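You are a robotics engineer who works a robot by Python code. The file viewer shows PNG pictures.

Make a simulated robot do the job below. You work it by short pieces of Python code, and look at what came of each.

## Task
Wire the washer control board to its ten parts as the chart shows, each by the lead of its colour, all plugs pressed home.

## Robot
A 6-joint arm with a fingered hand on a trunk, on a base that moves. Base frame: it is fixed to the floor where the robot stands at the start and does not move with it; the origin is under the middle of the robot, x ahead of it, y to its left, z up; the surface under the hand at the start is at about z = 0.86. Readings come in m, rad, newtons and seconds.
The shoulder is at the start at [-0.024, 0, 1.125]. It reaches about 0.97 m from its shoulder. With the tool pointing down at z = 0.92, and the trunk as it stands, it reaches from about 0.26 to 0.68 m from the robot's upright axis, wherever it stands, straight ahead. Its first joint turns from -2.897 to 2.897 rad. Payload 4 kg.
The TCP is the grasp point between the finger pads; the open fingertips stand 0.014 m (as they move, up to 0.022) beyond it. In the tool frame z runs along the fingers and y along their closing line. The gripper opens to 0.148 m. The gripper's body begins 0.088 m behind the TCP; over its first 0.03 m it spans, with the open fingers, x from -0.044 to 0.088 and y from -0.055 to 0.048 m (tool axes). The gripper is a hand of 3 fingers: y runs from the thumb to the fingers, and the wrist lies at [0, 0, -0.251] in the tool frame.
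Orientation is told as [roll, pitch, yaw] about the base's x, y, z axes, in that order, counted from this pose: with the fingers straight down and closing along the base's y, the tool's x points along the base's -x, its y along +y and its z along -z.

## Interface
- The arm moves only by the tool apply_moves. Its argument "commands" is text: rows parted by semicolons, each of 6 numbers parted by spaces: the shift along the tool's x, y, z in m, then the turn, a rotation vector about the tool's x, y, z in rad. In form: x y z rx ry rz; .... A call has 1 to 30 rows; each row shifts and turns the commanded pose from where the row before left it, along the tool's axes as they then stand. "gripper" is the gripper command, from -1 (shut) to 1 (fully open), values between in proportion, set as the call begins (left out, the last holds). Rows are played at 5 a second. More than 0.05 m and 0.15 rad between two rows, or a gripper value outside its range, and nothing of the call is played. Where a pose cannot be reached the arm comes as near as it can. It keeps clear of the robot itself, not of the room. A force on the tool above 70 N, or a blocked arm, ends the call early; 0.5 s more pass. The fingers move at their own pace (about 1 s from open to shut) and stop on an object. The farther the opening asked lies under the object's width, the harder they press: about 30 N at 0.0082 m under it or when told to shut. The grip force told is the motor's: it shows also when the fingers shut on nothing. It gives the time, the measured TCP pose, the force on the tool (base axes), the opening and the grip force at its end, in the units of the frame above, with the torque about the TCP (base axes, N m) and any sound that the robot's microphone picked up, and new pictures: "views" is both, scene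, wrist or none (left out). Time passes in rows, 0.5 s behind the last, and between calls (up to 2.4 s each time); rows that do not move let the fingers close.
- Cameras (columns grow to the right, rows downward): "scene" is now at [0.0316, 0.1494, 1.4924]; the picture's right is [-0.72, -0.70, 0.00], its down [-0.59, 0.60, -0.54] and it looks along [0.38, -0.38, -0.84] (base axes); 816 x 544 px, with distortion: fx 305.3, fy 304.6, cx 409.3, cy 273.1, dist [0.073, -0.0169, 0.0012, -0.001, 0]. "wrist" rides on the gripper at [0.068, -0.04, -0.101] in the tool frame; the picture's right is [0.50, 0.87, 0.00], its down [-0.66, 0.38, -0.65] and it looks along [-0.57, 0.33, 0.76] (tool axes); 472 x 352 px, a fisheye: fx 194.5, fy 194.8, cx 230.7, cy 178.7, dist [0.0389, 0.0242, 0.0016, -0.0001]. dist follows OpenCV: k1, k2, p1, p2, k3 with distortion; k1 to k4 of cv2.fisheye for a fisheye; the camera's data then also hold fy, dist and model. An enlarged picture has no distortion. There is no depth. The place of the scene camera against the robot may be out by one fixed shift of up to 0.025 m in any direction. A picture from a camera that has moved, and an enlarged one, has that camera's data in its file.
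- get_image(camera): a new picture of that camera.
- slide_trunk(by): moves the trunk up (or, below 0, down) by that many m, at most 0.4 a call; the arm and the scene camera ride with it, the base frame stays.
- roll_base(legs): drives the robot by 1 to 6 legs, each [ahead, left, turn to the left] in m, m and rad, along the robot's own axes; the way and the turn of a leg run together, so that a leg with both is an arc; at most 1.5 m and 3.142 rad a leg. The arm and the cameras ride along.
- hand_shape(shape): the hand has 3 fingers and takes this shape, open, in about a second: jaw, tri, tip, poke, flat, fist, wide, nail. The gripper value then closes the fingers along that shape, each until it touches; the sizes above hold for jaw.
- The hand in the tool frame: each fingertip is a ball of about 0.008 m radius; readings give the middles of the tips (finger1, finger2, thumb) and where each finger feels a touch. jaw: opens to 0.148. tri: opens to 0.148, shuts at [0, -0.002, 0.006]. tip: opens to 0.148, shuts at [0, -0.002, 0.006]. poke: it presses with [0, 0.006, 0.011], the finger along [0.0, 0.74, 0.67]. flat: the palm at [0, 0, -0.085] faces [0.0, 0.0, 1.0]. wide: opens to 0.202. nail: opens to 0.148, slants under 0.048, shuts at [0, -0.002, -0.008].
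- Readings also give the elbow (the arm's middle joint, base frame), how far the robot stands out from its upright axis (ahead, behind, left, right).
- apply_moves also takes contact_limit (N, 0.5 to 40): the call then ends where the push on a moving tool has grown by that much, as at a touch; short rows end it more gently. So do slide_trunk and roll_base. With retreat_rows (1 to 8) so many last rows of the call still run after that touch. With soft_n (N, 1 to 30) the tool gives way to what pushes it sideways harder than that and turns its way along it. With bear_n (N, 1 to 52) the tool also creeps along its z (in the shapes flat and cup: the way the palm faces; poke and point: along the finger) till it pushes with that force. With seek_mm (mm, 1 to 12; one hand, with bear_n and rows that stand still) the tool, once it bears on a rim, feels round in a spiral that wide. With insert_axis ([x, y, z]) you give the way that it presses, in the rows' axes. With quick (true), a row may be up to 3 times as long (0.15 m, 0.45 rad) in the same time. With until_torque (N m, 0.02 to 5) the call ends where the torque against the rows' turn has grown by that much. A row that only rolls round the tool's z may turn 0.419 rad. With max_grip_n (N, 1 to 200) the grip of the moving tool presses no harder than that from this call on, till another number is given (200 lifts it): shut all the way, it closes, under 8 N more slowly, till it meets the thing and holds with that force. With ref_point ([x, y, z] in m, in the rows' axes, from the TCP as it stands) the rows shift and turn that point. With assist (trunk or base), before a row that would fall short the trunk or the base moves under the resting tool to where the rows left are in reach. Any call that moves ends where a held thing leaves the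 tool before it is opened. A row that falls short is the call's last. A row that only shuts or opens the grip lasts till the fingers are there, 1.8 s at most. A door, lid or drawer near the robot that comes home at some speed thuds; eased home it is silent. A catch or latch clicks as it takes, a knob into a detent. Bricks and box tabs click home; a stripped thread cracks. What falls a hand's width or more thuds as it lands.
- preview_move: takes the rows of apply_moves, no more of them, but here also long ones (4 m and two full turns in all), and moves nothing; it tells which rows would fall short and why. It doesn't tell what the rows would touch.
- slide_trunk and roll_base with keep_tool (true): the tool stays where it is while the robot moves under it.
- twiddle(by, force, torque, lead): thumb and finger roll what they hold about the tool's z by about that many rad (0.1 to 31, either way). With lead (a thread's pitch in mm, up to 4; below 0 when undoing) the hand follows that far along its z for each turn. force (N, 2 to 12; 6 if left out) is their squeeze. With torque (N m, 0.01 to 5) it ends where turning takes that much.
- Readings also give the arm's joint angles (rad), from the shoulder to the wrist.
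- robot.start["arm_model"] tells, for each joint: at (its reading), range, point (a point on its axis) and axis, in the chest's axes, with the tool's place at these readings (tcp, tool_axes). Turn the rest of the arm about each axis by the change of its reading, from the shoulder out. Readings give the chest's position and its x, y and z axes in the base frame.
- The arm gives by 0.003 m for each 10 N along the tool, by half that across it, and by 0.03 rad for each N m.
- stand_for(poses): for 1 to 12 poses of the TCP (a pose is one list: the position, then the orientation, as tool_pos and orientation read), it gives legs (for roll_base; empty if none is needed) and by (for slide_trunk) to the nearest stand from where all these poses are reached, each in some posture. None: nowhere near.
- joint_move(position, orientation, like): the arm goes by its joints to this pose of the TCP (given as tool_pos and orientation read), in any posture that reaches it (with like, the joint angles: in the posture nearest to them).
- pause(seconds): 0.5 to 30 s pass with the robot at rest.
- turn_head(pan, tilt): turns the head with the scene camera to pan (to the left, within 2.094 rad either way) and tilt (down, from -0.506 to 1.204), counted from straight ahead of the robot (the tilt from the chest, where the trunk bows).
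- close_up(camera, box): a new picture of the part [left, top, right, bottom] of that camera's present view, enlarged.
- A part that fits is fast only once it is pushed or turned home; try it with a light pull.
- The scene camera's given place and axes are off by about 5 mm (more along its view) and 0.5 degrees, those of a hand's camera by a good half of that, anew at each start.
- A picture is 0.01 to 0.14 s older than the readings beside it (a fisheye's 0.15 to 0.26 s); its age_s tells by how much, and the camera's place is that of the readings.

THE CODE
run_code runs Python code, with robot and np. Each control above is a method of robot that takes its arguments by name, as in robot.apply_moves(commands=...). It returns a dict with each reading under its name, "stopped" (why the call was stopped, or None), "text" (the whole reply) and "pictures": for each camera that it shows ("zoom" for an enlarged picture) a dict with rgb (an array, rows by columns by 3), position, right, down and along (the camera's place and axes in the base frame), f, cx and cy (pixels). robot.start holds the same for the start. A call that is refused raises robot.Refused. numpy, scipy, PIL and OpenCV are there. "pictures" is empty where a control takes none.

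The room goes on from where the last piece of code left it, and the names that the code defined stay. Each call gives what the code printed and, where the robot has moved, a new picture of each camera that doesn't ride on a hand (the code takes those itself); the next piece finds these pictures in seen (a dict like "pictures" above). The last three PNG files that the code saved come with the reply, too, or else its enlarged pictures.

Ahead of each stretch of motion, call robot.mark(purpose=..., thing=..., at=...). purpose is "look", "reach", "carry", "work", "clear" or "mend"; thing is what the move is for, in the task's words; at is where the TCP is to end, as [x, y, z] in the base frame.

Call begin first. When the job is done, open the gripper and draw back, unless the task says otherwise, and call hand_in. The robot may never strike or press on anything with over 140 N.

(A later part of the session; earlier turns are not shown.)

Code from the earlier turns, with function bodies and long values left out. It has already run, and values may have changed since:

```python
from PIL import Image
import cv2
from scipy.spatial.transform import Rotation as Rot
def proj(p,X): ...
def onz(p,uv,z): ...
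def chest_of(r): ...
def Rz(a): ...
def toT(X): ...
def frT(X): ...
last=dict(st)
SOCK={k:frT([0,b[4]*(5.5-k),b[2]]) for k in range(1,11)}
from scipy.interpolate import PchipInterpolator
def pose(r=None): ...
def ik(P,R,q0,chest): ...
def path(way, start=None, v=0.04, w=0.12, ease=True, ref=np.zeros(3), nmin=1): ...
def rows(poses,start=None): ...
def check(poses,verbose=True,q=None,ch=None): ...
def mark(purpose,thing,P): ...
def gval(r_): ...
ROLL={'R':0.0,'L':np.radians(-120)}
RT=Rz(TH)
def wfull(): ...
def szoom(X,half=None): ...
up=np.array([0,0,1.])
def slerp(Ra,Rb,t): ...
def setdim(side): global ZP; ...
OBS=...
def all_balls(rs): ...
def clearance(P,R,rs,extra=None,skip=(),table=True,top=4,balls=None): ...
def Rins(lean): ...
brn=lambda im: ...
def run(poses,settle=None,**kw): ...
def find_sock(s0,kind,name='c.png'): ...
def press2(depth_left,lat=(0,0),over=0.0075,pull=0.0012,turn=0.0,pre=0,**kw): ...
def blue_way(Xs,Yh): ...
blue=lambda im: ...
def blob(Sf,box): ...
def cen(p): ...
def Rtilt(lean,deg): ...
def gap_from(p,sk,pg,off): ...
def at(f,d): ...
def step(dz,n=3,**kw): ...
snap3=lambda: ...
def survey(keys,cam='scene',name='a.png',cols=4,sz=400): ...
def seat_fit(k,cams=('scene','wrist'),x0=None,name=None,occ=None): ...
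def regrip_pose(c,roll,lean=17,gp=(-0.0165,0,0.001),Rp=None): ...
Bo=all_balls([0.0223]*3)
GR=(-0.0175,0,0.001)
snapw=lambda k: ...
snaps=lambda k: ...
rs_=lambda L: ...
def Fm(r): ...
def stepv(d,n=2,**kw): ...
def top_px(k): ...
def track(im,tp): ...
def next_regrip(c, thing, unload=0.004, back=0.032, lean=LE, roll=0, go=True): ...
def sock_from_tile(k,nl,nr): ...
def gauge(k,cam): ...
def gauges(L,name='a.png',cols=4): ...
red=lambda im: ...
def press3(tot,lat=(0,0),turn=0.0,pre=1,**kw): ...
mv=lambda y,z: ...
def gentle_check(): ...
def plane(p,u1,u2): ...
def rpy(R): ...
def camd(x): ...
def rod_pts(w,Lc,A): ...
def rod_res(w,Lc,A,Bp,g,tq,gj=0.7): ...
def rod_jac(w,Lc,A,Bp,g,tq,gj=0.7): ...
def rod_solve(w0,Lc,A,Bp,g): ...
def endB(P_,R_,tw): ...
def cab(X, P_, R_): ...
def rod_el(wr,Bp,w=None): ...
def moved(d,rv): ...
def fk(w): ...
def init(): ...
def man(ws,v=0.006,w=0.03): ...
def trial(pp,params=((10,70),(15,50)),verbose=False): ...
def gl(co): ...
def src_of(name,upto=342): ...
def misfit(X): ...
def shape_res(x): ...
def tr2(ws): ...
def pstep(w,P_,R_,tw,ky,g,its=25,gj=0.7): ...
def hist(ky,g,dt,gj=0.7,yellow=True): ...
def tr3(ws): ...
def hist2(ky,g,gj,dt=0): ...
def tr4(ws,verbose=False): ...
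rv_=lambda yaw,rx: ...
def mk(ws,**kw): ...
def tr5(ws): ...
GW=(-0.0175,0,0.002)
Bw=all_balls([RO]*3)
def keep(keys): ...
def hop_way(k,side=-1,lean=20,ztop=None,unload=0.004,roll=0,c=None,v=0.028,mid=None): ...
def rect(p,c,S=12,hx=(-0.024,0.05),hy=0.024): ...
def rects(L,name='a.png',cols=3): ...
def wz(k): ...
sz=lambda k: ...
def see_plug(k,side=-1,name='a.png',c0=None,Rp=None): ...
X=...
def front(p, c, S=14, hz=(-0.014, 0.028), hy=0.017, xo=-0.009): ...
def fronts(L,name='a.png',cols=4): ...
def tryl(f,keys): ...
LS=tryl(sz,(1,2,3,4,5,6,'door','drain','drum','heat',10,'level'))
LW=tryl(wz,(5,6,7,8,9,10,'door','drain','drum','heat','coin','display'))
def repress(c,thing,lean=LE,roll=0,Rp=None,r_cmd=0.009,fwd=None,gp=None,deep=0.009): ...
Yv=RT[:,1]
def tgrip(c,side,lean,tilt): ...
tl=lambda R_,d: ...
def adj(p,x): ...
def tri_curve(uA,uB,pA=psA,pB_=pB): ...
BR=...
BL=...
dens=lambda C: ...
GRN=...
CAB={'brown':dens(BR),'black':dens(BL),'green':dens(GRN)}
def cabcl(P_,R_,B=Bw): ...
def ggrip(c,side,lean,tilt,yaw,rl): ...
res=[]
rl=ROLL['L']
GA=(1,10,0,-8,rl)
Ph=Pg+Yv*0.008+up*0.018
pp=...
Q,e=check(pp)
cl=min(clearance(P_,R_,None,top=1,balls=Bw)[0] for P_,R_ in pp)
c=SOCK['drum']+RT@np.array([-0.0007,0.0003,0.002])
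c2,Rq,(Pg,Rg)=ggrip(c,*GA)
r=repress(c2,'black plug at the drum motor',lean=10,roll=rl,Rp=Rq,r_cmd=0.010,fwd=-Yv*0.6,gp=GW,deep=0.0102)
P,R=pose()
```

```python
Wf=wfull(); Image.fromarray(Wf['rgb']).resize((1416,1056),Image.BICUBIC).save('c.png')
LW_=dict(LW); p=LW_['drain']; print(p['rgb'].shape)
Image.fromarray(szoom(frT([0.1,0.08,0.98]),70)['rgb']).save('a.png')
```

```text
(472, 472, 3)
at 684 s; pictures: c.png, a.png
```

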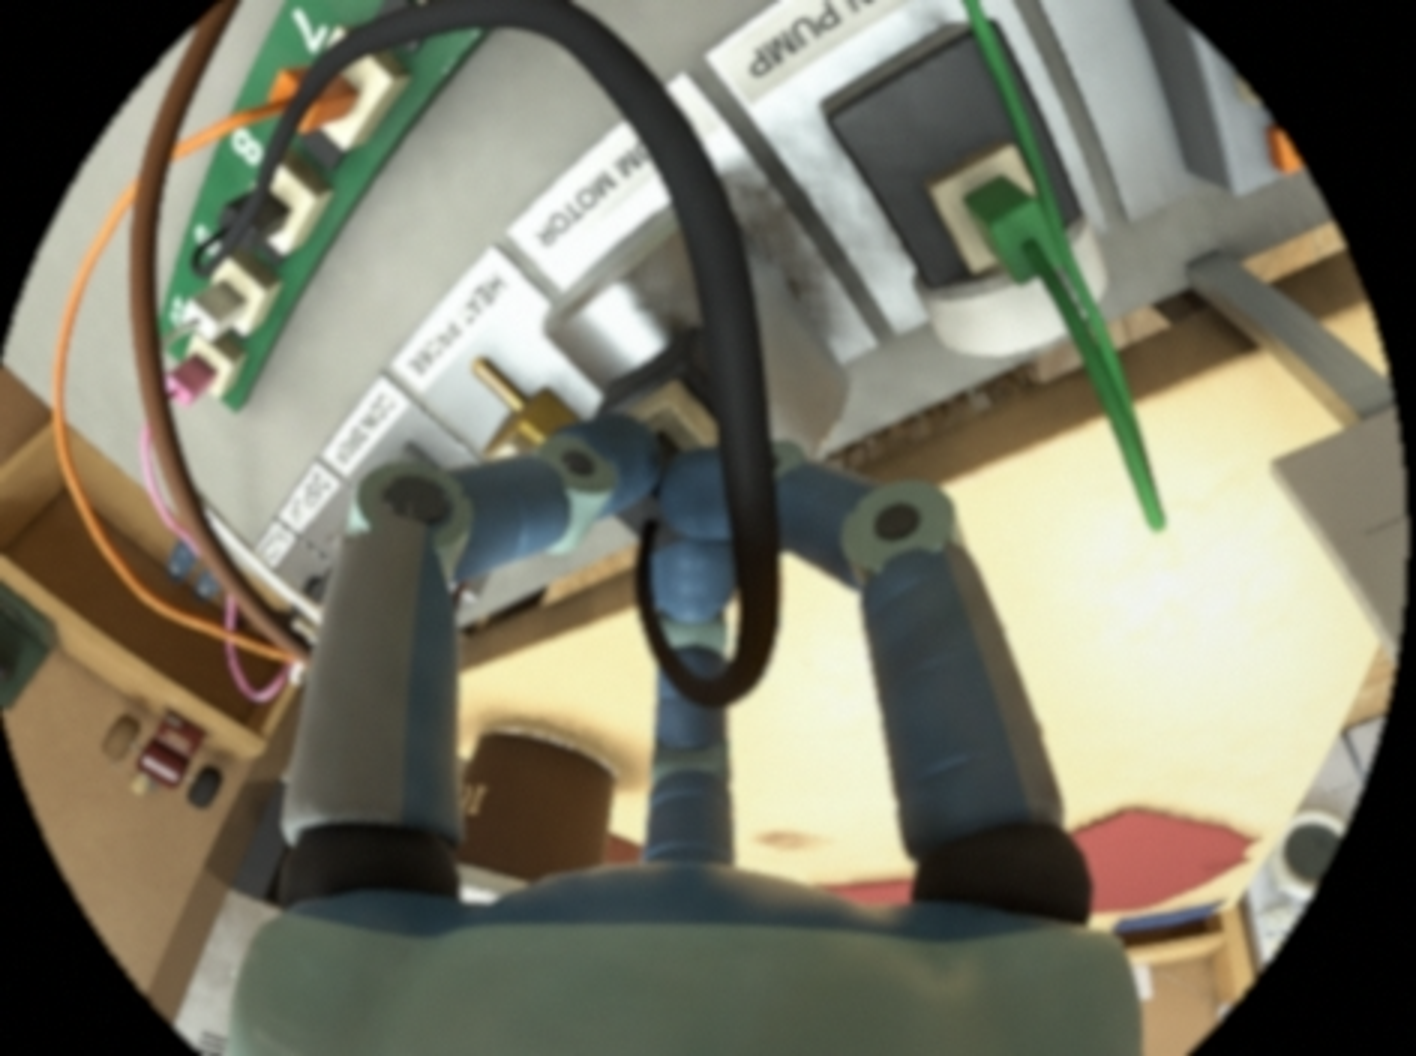

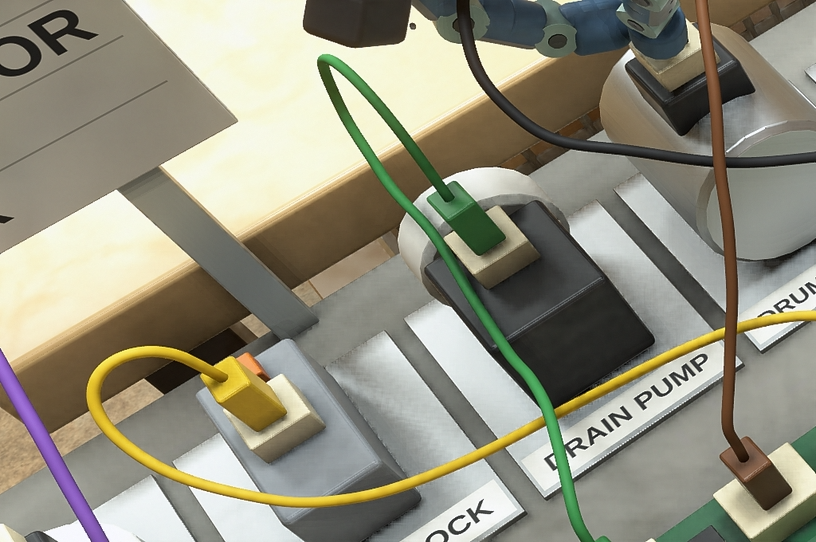

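```python
ps=szoom(frT([0.1,0.08,0.98]),70)
e_=onz(ps,np.array([[449.,197]]),SOCK['drain'][2]+0.0255)[0]-(SOCK['drain']+up*0.0255); ps=dict(ps,position=np.array(ps['position'])-e_); print(e_@RT, proj(Wf,SOCK['drain']+up*0.0255)*3)
def tri2(us,uw):
    uw=np.array(uw,float)/3; cb=PchipInterpolator(np.arange(len(uw)),uw)(np.linspace(0,len(uw)-1,300)); out=[]
    for u in np.array(us,float):
        zs=np.linspace(0.9,1.1,401); Xs=np.array([onz(ps,u[None],z)[0] for z in zs]); D=np.linalg.norm(proj(Wf,Xs)[:,None]-cb[None],axis=2).min(1); i=D.argmin(); out.append(Xs[i]); ok=zs[D<D[i]+1.5]; print(u,toT(Xs[i]).round(3),D[i].round(1),ok.min().round(3),ok.max().round(3))
    return np.array(out)
G1=tri2([(449,197),(410,145),(365,88),(328,60)],[(1030,245),(1075,330),(1120,440),(1160,525)])
G2=tri2([(328,85),(360,140),(415,215),(470,295),(520,365)],[(1160,525),(1135,440),(1095,325),(1040,180),(1000,75),(975,10),(960,-40)])
```

```text
[0.0015 0.0014 0.    ] [[1020.4129  249.4093]]
[449. 197.] [0.152 0.05  0.952] 3.4 0.947 0.955
[410. 145.] [0.152 0.049 0.982] 0.2 0.978 0.985
[365.  88.] [0.17  0.048 0.999] 0.1 0.996 1.002
[328.  60.] [0.192 0.052 1.   ] 0.1 0.996 1.003
[328.  85.] [0.21  0.058 0.976] 0.3 0.972 0.982
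[360. 140.] [0.204 0.062 0.952] 0.2 0.946 0.956
[415. 215.] [0.175 0.064 0.932] 0.1 0.926 0.938
[470. 295.] [0.131 0.068 0.924] 0.1 0.916 0.932
[520. 365.] [0.105 0.071 0.904] 7.2 0.9 0.917
at 684 s; pictures: 1982_zoom.png
```

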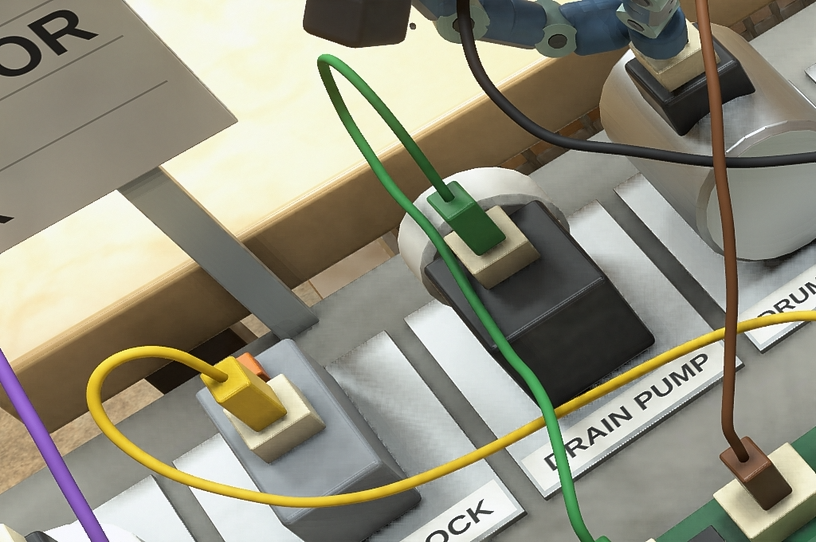

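```python
CAB['green']=dens(np.r_[G1,G2[:4],[frT((0.09,0.072,0.925)),frT((0.04,0.08,0.945)),frT((0.01,0.088,0.94))]])
CAB['yellow']=dens(np.array([frT(x) for x in ((0.153,0.15,0.934),(0.15,0.16,0.965),(0.13,0.19,0.98),(0.10,0.19,0.975),(0.075,0.14,0.965),(0.05,0.07,0.96),(0.02,0.0,0.955),(0,-0.03,0.912))]))
setdim(True); P,R=pose()
def fgrip(c,lean,roll_x):
    Rp=Rins('near'); Rq=Rot.from_rotvec(-RT[:,0]*np.radians(roll_x)).as_matrix()@Rp; c2=c+(Rp-Rq)@np.array(GR); return c2,Rq,regrip_pose(c2,0,lean,GR,Rp=Rq)
for lean in (8,13,20):
    for rx in (0,6):
        c2,Rq,(Pg,Rg)=fgrip(SOCK['drain']+up*0.002,lean,rx); q,e=ik(Pg,Rg,np.array(last['joint angles']),chest_of(last)); print(lean,rx,q.round(2),'turn %.2f'%Rot.from_matrix(Rg@R.T).magnitude(),clearance(Pg-up*0.003,Rg,None,top=3,balls=Bo,skip=('plug_drain',)),cabcl(Pg,Rg,Bo),cabcl(Pg-X*0.018+up*0.016,Rg,Bo),cabcl(Pg-X*0.018+up*0.06,Rg,Bo))
print(OBS['drum'])
```

```text
8 0 [-0.24  0.71  0.    1.29 -0.09  0.88  0.3 ] turn 0.46 [(8.8, 'drain_s', 51), (14.6, 'drain', 77), (17.9, 'drum', 44)] {'brown': 76, 'black': 12, 'green': 7, 'yellow': 36} {'brown': 65, 'black': 5, 'green': 13, 'yellow': 31} {'brown': 70, 'black': 14, 'green': 18, 'yellow': 57}
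8 6 [-0.29  0.73  0.    1.25 -0.22  0.94  0.41] turn 0.42 [(6.9, 'drain_s', 25), (14.6, 'drain', 77), (20.7, 'drum', 44)] {'brown': 79, 'black': 20, 'green': 5, 'yellow': 35} {'brown': 68, 'black': 15, 'green': 13, 'yellow': 30} {'brown': 75, 'black': 19, 'green': 19, 'yellow': 57}
13 0 [-0.25  0.66  0.    1.4  -0.14  0.74  0.35] turn 0.50 [(9.1, 'drain_s', 25), (12.0, 'drain', 77), (18.1, 'drum', 44)] {'brown': 74, 'black': 5, 'green': 7, 'yellow': 31} {'brown': 62, 'black': 1, 'green': 13, 'yellow': 27} {'brown': 68, 'black': 12, 'green': 18, 'yellow': 53}
13 6 [-0.3   0.68  0.    1.37 -0.29  0.8   0.47] turn 0.47 [(7.2, 'drain_s', 25), (12.1, 'drain', 77), (21.1, 'drum', 44)] {'brown': 76, 'black': 14, 'green': 6, 'yellow': 30} {'brown': 65, 'black': 11, 'green': 13, 'yellow': 26} {'brown': 74, 'black': 16, 'green': 19, 'yellow': 53}
20 0 [-0.27  0.61  0.    1.54 -0.25  0.54  0.46] turn 0.58 [(6.8, 'drain_s', 77), (8.6, 'drain', 77), (18.3, 'drum', 44)] {'brown': 68, 'black': -4, 'green': 8, 'yellow': 25} {'brown': 59, 'black': -3, 'green': 13, 'yellow': 20} {'brown': 66, 'black': 5, 'green': 19, 'yellow': 49}
20 6 [-0.31  0.63  0.    1.51 -0.42  0.61  0.61] turn 0.54 [(6.8, 'drain_s', 77), (8.6, 'drain', 77), (21.4, 'drum', 44)] {'brown': 74, 'black': 6, 'green': 6, 'yellow': 24} {'brown': 62, 'black': 5, 'green': 13, 'yellow': 19} {'brown': 70, 'black': 10, 'green': 19, 'yellow': 49}
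((np.float64(0.11038422054335562), np.float64(-0.08920658133616516), 0.85), (np.float64(0.19438422054335563), np.float64(-0.009206581336165157), np.float64(0.9521608809704806)))
at 684 s; pictures: none, as the robot has not moved
```

```python
c2,Rq,(Pg,Rg)=fgrip(SOCK['drain']+RT@np.array([-0.0005,0.001,0.002]),9,4); Ph=Pg-X*0.014+up*0.018
ul=up*0.006-Yv*0.0005; pp=[(P+ul*0.6,R),(P+ul,R),(P+ul,R)]; w0=pp[-1]
pp+=path([(P+Yv*0.007+up*0.03,R),(P+Yv*0.012+up*0.09,R),(frT([0.148,0.025,1.095]),slerp(R,Rg,0.6)),(Ph+up*0.085+Yv*0.004,Rg),(Ph+up*0.03+Yv*0.002,Rg),(Ph,Rg)],start=w0,v=0.028,w=0.135)
Q,e=check(pp); cl=min(clearance(P_,R_,None,top=1,balls=Bo)[0] for P_,R_ in pp[4:]); print(cl,[min(cabcl(*x,Bo).values()) for x in pp])
r=robot.preview_move(commands='; '.join(rows(pp)[:30])); print(r['text'][:100])
if e<0.002 and cl[0]>3 and 'every row' in r['text']:
    mark('mend','green plug at the drain pump',Pg); r=run(pp,gripper=gval(0.0225),settle=3); print(r.get('heard'))
    pre=wz('drain'); rects([('drain',pre)]+tryl(wz,('drum','door'))+[('drum',dict(LS)['drum'])]+tryl(sz,('drum','heat')),'b.png',cols=3)
    Wf=wfull(); Image.fromarray(Wf['rgb']).resize((944,704),Image.BICUBIC).save('c.png')
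```

```text
n 16 ikerr 0.0000 max dq [0.04 0.05 0.   0.14 0.02 0.13 0.14] end q [-0.28  0.66  0.    1.35 -0.19  0.89  0.4 ] min|q6| 0.89
(9.5, 'plug_drain', 25) [9, 8, 8, 8, 5, 3, 12, 12, 17, 26, 27, 28, 22, 9, 9, 10]
every row is in reach
fingertips at the last pose, as now bent (base frame): [[0.714, -0.268, 0.96],
t 688.1 stop None T [0.1292 0.0533 0.9632] F [0.9, -0.1, 0.1] M [0.0, 0.01, -0.02] gap 0.0279 gf 0.1
    {'mean force': [0.35, -0.49, -0.14], 'fingertips': [[0.0191, 0.0107, 0.0055], [-0.0187, 0.0112, 0.0062], [0.0005, -0.0218, 0.0055]], 'joint angles': [-0.283, 0.66, 0.0, 1.351, -0.187, 0.88, 0.393], "joints allow a turn about the tool's z of": [2.618, -3.316], 'stops so far': 1}
None
at 688 s; pictures: scene, b.png, c.png
```

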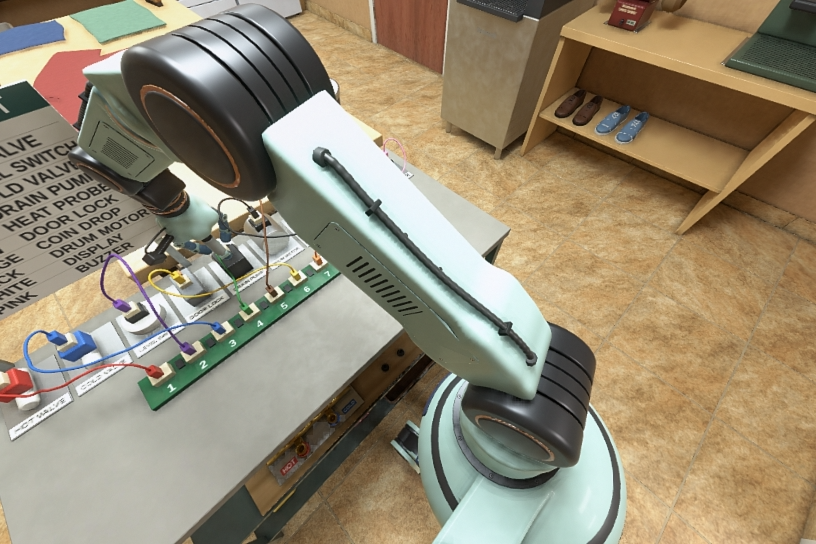

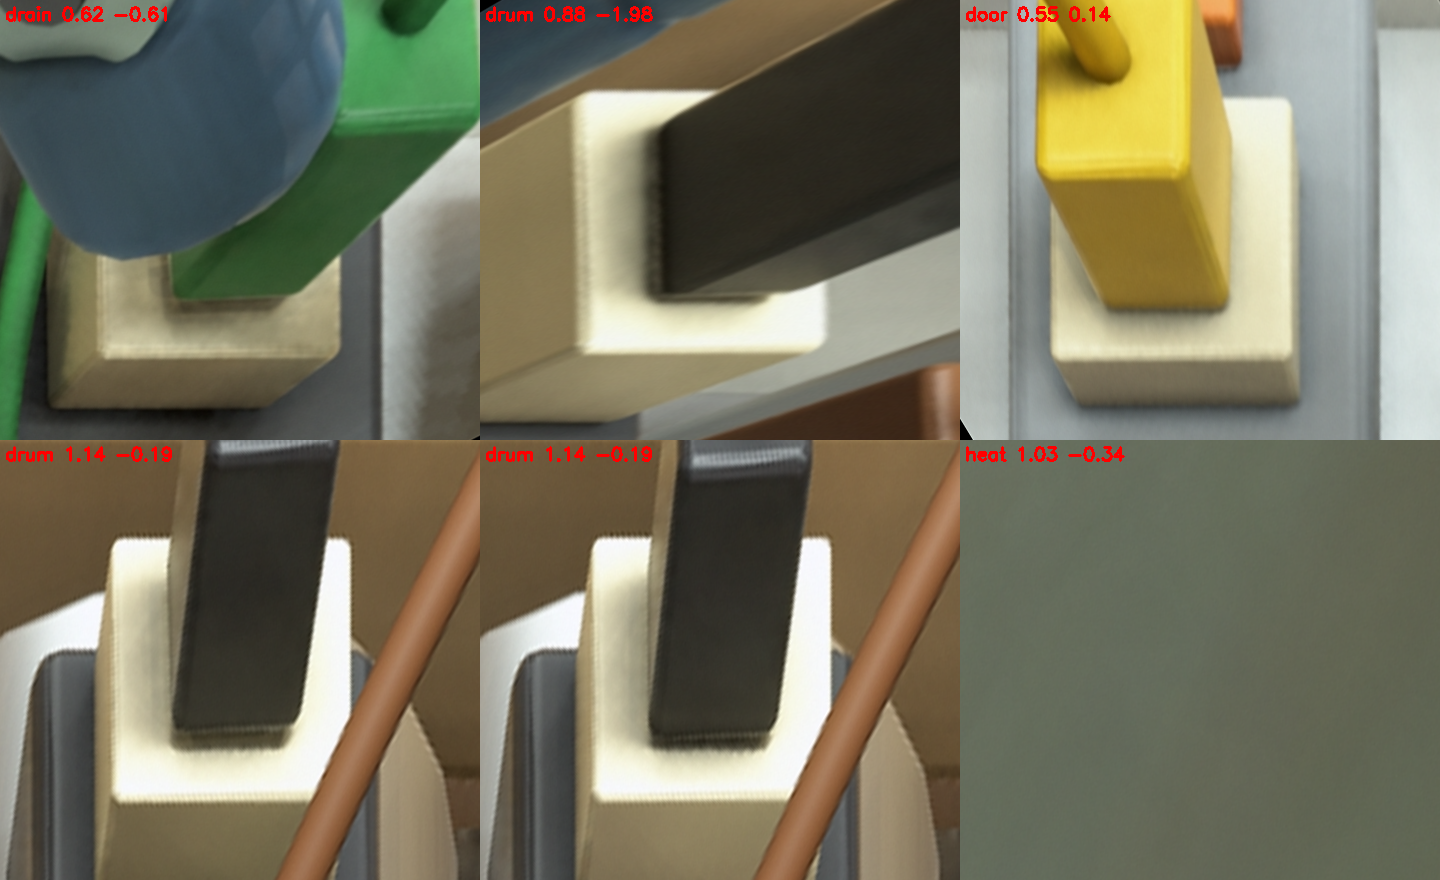

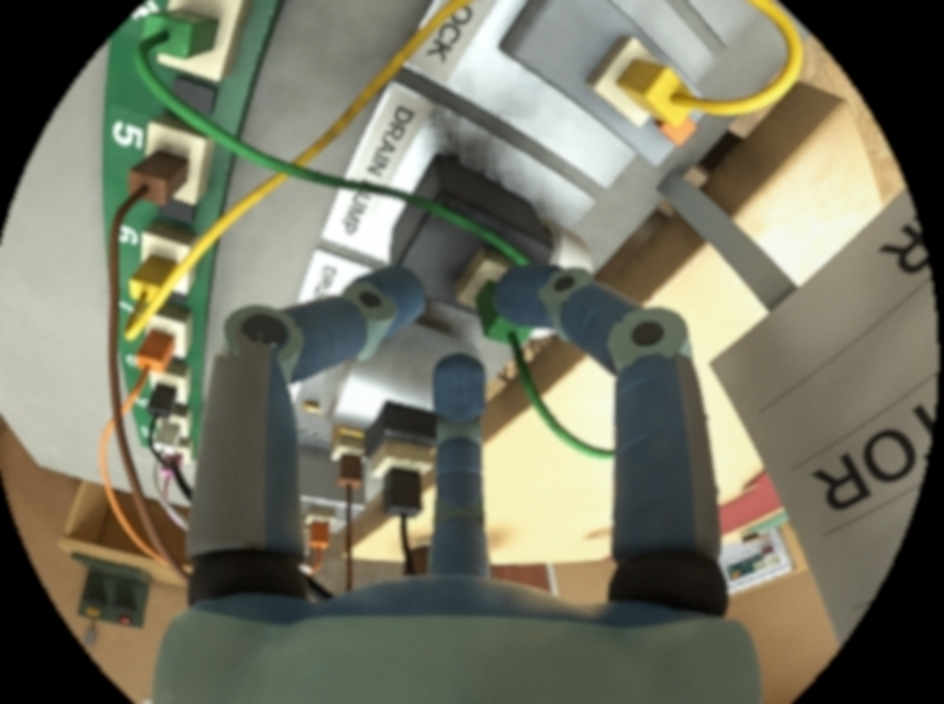

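```python
c=SOCK['drain']+RT@np.array([-0.0003,0.0017,0.003]); c2,Rq,(Pg,Rg)=fgrip(c,9,4)
r=repress(c2,'green plug at the drain pump',lean=9,roll=0,Rp=Rq,r_cmd=0.009,deep=0.0098)
P,R=pose(); print([None if t is None else (toT(P+R@np.array(t))-toT(c)).round(4) for t in last['touch']])
```

```text
t 689.5 stop None T [0.1446 0.0527 0.9474] F [-0.2, -0.3, -0.7] M [0.0, -0.01, 0.02] gap 0.0279 gf 0.0
    {'fingertips': [[0.0191, 0.0107, 0.0055], [-0.0187, 0.0112, 0.0062], [0.0005, -0.0218, 0.0055]], 'joint angles': [-0.274, 0.716, 0.0, 1.288, -0.183, 0.887, 0.379], "joints allow a turn about the tool's z of": [2.618, -3.316], 'stops so far': 1}
t 691.5 stop None T [0.1449 0.0526 0.947 ] F [0.5, -0.3, 1.2] M [-0.02, -0.02, 0.02] gap 0.0053 gf 11.1
    {'mean force': [0.25, -0.12, 0.06], 'fingertips': [[0.0131, 0.0062, 0.006], [-0.0114, 0.0049, 0.0057], [0.0003, -0.006, 0.0049]], 'touch': [[0.0078, 0.006, 0.0059], [-0.006, 0.0048, 0.0059], [0.0004, -0.0004, 0.0058]], 'joint angles': [-0.274, 0.717, 0.0, 1.288, -0.183, 0.885, 0.379], "joints allow a turn about the tool's z of": [2.618, -3.316], 'stops so far': 1}
touch [array([-0.0012,  0.0092,  0.0134]), array([-0.0023, -0.0046,  0.0141]), array([-0.0075,  0.0017,  0.0129])] F [ 0.2728 -0.0497  0.06  ]
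t 693.1 stop None T [0.1436 0.0515 0.9446] F [-1.2, -0.8, 15.9] M [0.0, -0.09, 0.02] gap 0.0059 gf 15.6
    {'mean force': [-2.4, -1.11, 15.85], 'fingertips': [[0.0119, 0.0062, 0.0052], [-0.0111, 0.0053, 0.0051], [0.0001, -0.0049, 0.0041]], 'touch': [[0.0077, 0.0065, 0.0058], [-0.0067, 0.0049, 0.0047], [-0.0001, -0.0009, 0.0042]], 'joint angles': [-0.276, 0.721, 0.0, 1.293, -0.195, 0.873, 0.4], "joints allow a turn about the tool's z of": [2.618, -3.316], 'stops so far': 1}
F [-2.0218 -1.7042 15.85  ] sunk [-0.0014 -0.0011 -0.0024] None
[array([-0.0019,  0.0067,  0.0112]), array([-0.0038, -0.0076,  0.013 ]), array([-0.0095, -0.001 ,  0.0121])]
at 693 s; pictures: scene
```

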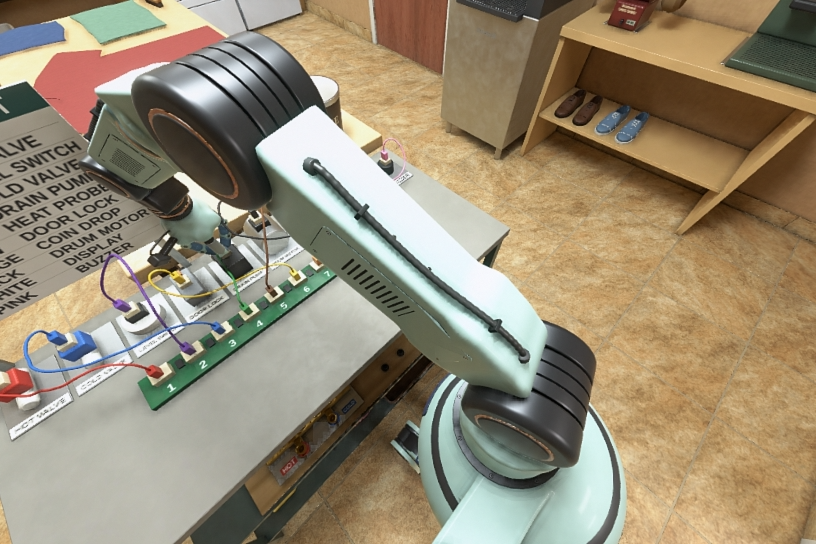

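```python
def sides(L,name='a.png',cols=4,sg=1):
    ims=[]
    for k,p in L:
        S=11; zs=np.arange(0.028,-0.014,-0.001/S); xs=np.arange(0.017,-0.017,-0.001/S); Zg,Xg=np.meshgrid(zs,xs,indexing='ij'); Pw=SOCK[k]+Yv*0.0065*sg+Zg.reshape(-1,1)*up+Xg.reshape(-1,1)*X
        U=proj(p,Pw).reshape(len(zs),len(xs),2).astype(np.float32); im=np.ascontiguousarray(cv2.remap(p['rgb'],U[...,0],U[...,1],cv2.INTER_CUBIC)); v=(SOCK[k]-p['position'])@RT; cv2.putText(im,'%s %.2f %.2f'%(k,v[2]/v[1],v[0]/v[1]),(5,20),0,0.6,(255,0,0),2); ims.append(im)
    while len(ims)%cols: ims.append(ims[0]*0)
    Image.fromarray(np.vstack([np.hstack(ims[i:i+cols]) for i in range(0,len(ims),cols)])).save(name)
sides(tryl(wz,('drum','heat','coin','display',7,8,9,10)))
ul=up*0.007-X*0.0005-Yv*0.0003; pp=[(P+ul*0.6,R),(P+ul,R),(P+ul,R)]; w0=pp[-1]; Re=regrip_pose(SOCK[7],0,2,GR)[1]
pp+=path([(P-X*0.013+up*0.024,R),(P-X*0.018+Yv*0.004+up*0.12,R),(frT([0.04,0.05,1.125]),slerp(R,Re,0.4)),(frT([-0.10,-0.03,1.10]),Re)],start=w0,v=0.032)
Q,e=check(pp); cl=min(clearance(P_,R_,None,top=1,balls=Bo)[0] for P_,R_ in pp[4:]); print(cl,[min(cabcl(*x,Bo).values()) for x in pp])
r=robot.preview_move(commands='; '.join(rows(pp)[:30])); print(r['text'][:100])
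```

```text
n 18 ikerr 0.0000 max dq [0.03 0.08 0.   0.1  0.02 0.07 0.04] end q [-0.19 -0.04  0.    2.02 -0.04  1.    0.22] min|q6| 0.87
(19.3, 'plug_drain', 25) [7, 9, 9, 9, 10, 17, 25, 28, 32, 47, 63, 65, 69, 78, 92, 103, 109, 113]
every row is in reach
fingertips at the last pose, as now bent (base frame): [[0.48, -0.279, 1.089],
at 693 s; pictures: scene, a.png
```

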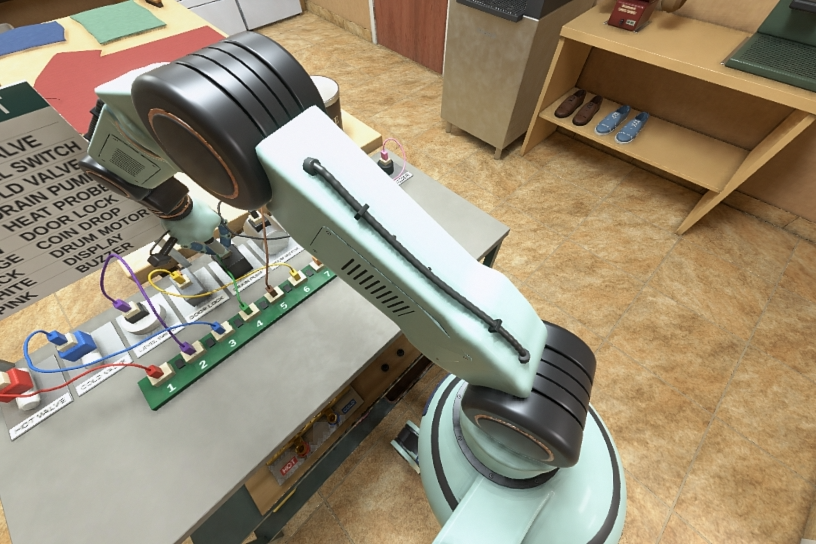

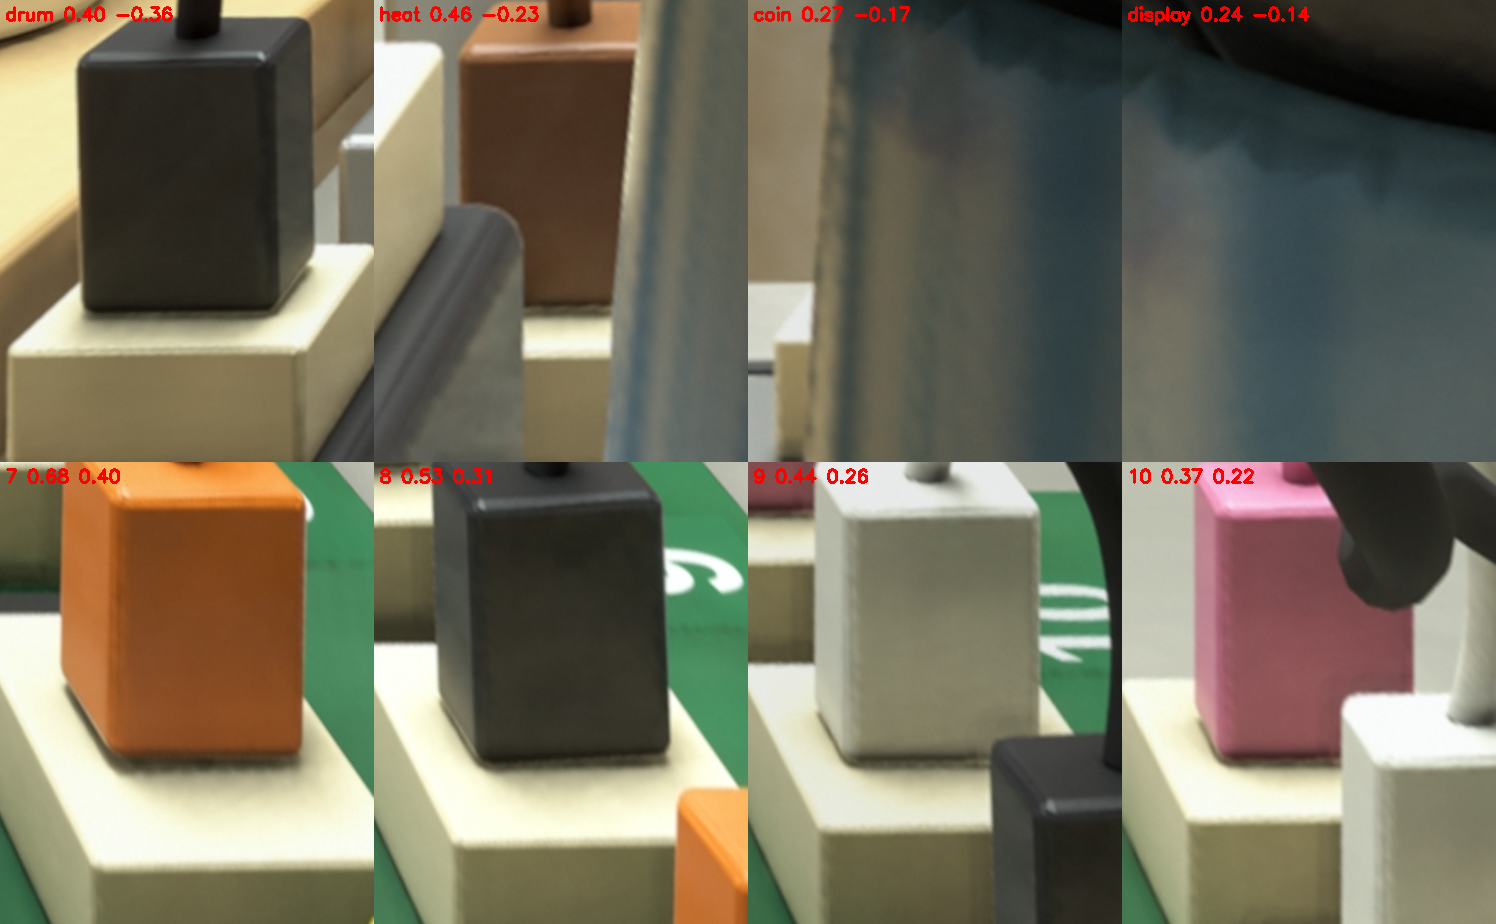

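```python
pp=[(P+ul*0.6,R),(P+ul,R),(P+ul,R)]; w0=pp[-1]
pp+=path([(P-X*0.013+up*0.024,R),(P-X*0.018+Yv*0.004+up*0.11,R),(frT([0.10,0.055,1.12]),slerp(R,Re,0.15))],start=w0,v=0.032)
Q,e=check(pp); mark('clear','green plug at the drain pump',pp[-1][0]); r=run(pp,gripper=gval(0.0225),settle=2); print(r.get('heard'))
rects([('drain',dict(LS)['drain'])]+tryl(sz,('drain','door','drum'))+tryl(wz,('drain','door')),'b.png',cols=3)
```

```text
n 11 ikerr 0.0000 max dq [0.01 0.04 0.   0.03 0.01 0.06 0.01] end q [-0.31  0.45  0.    1.25 -0.15  1.2   0.36] min|q6| 0.87
t 695.8 stop None T [0.1024 0.0546 1.1127] F [0.0, -0.9, -1.1] M [0.05, -0.02, 0.03] gap 0.0298 gf 0.1
    {'mean force': [-0.25, -0.22, -0.1], 'fingertips': [[0.0202, 0.0112, 0.006], [-0.0193, 0.01, 0.0053], [0.0, -0.0226, 0.0065]], 'joint angles': [-0.309, 0.463, 0.0, 1.251, -0.155, 1.197, 0.365], "joints allow a turn about the tool's z of": [2.618, -3.316], 'stops so far': 1}
None
at 696 s; pictures: scene, b.png
```

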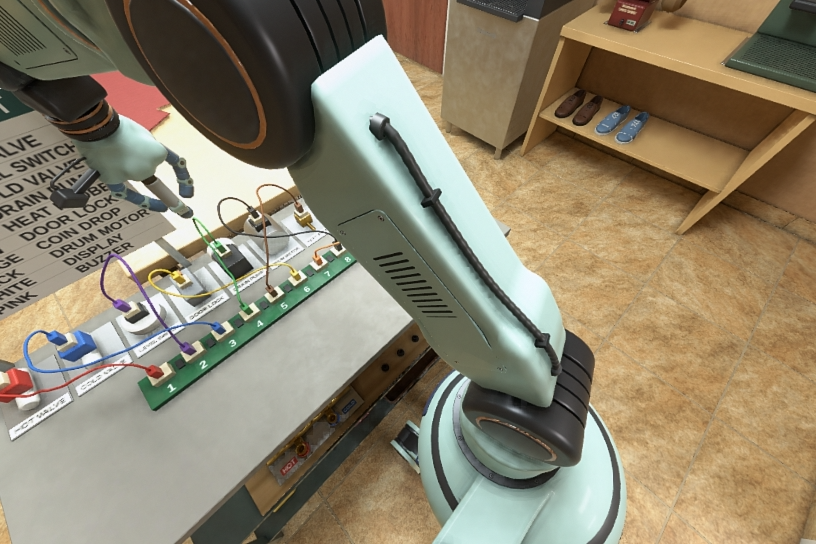

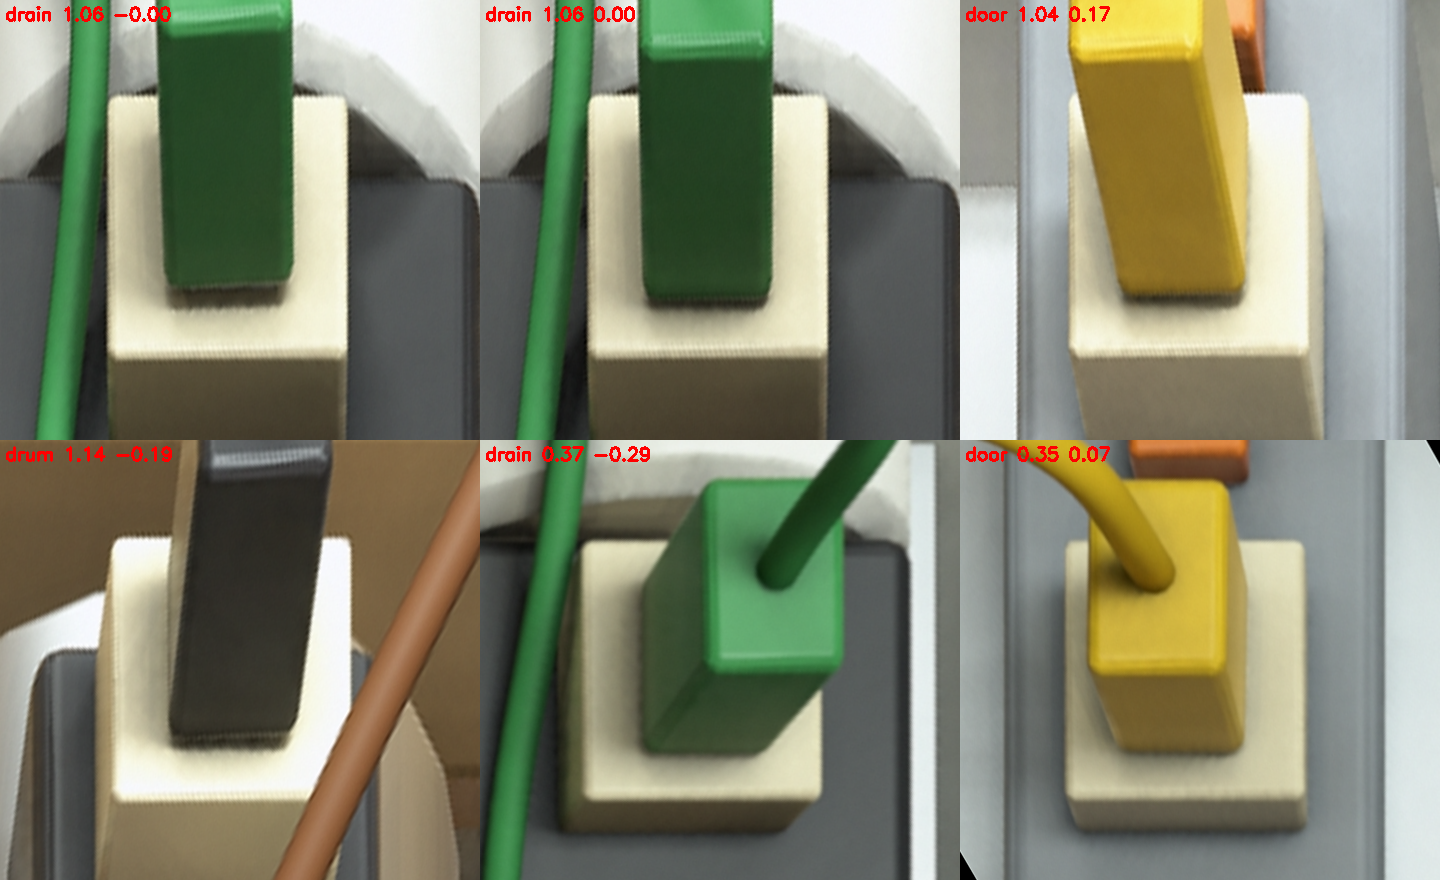

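```python
P,R=pose(); pp=path([(frT([0.02,0.04,1.135]),slerp(R,Re,0.4)),(frT([-0.11,-0.04,1.125]),Re)],v=0.035)
Q,e=check(pp); B1=all_balls([0.082]*3); print(min(clearance(P_,R_,None,top=1,balls=B1)[0] for P_,R_ in pp[1:]),min(min(cabcl(*x,B1).values()) for x in pp))
mark('clear','wired board',pp[-1][0]); r=run(pp,gripper=1.0,settle=3); print(r.get('heard'))
p=robot.close_up(camera='scene',box=[0,150,410,440])['pictures']['zoom']; Image.fromarray(p['rgb']).resize((p['rgb'].shape[1]*2,p['rgb'].shape[0]*2),Image.BICUBIC).save('c.png')
Wf=wfull(); Image.fromarray(Wf['rgb']).resize((1416,1056),Image.BICUBIC).save('a.png')
```

```text
n 9 ikerr 0.0000 max dq [0.04 0.09 0.   0.11 0.02 0.02 0.05] end q [-0.17 -0.1   0.    2.01 -0.03  1.06  0.2 ] min|q6| 1.06
(104.7, 'chart', 25) 47
t 698.3 stop None T [-0.1083 -0.0389  1.1237] F [-0.5, 0.4, -0.5] M [-0.03, 0.01, -0.01] gap 0.1481 gf 0.1
    {'mean force': [-0.28, -0.12, 0.25], 'fingertips': [[0.0703, 0.0411, 0.0066], [-0.0712, 0.0412, 0.0063], [0.0007, -0.0819, 0.0057]], 'joint angles': [-0.171, -0.096, 0.0, 2.011, -0.033, 1.059, 0.194], "joints allow a turn about the tool's z of": [2.793, -3.142], 'stops so far': 1}
None
at 698 s; pictures: scene, c.png, a.png
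```

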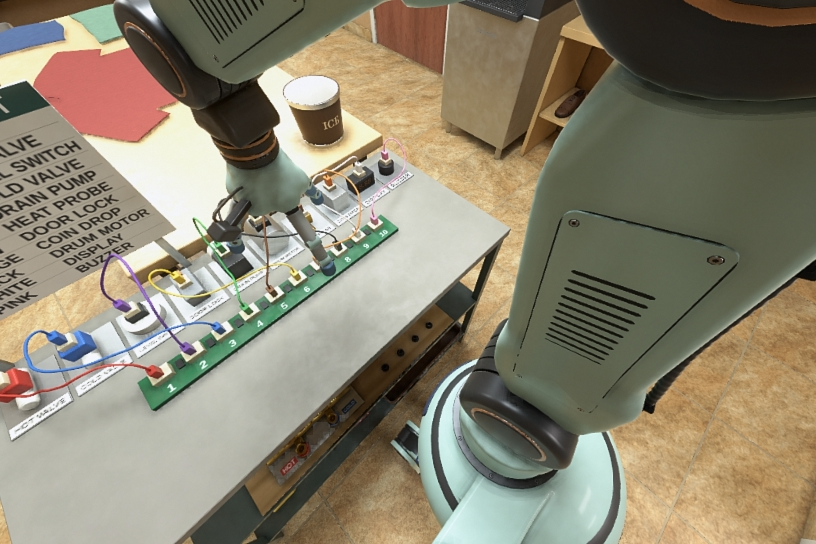

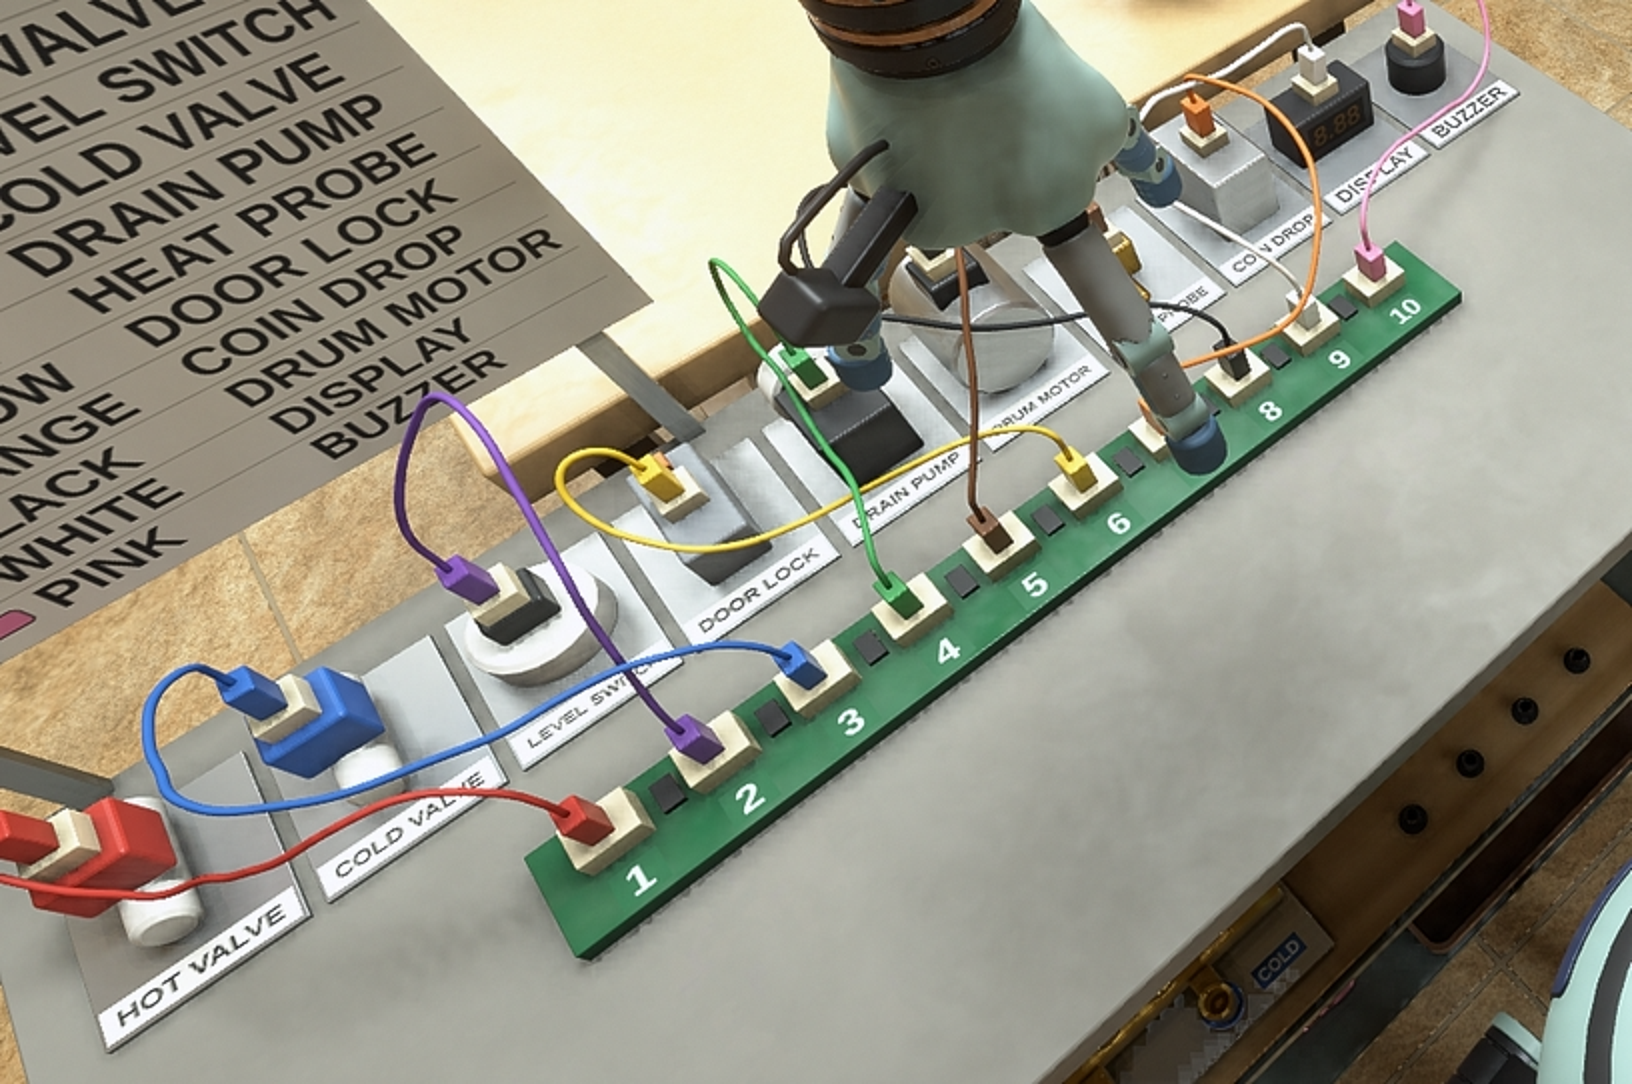

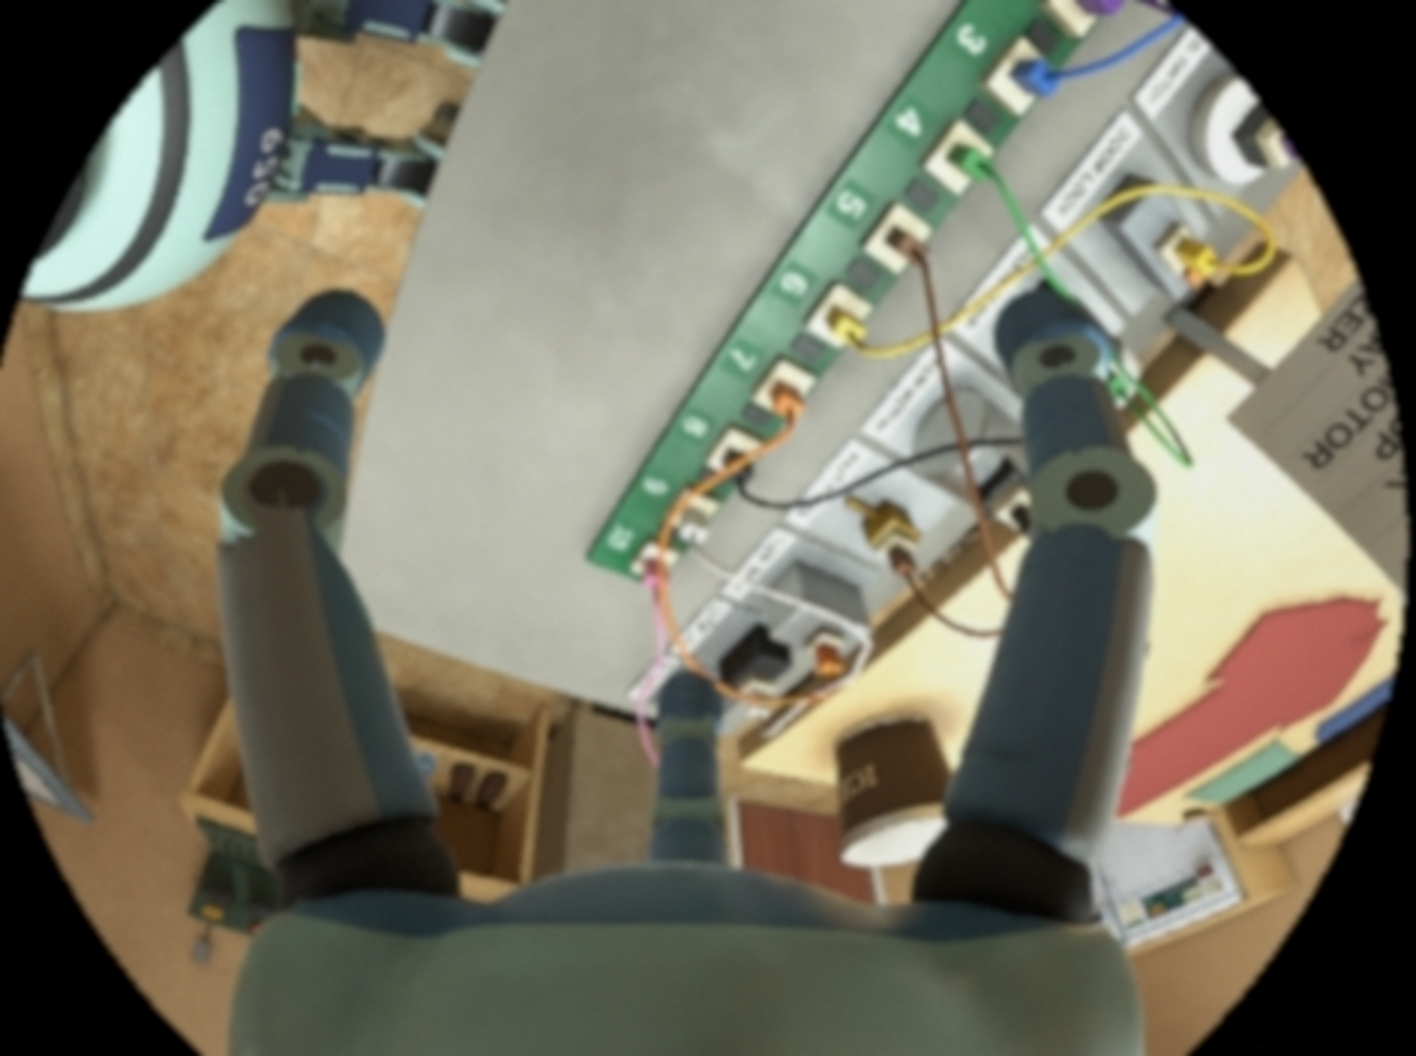

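```python
rects(tryl(sz,(1,2,3,4,5,6))+tryl(wz,(7,))+tryl(sz,(8,9,10)),'a.png',cols=4)
rects(tryl(sz,('hot','cold','level','door','drain'))+tryl(wz,('drum','heat'))+tryl(sz,('coin','display','buzzer')),'b.png',cols=4)
```

```text
at 698 s; pictures: a.png, b.png
```

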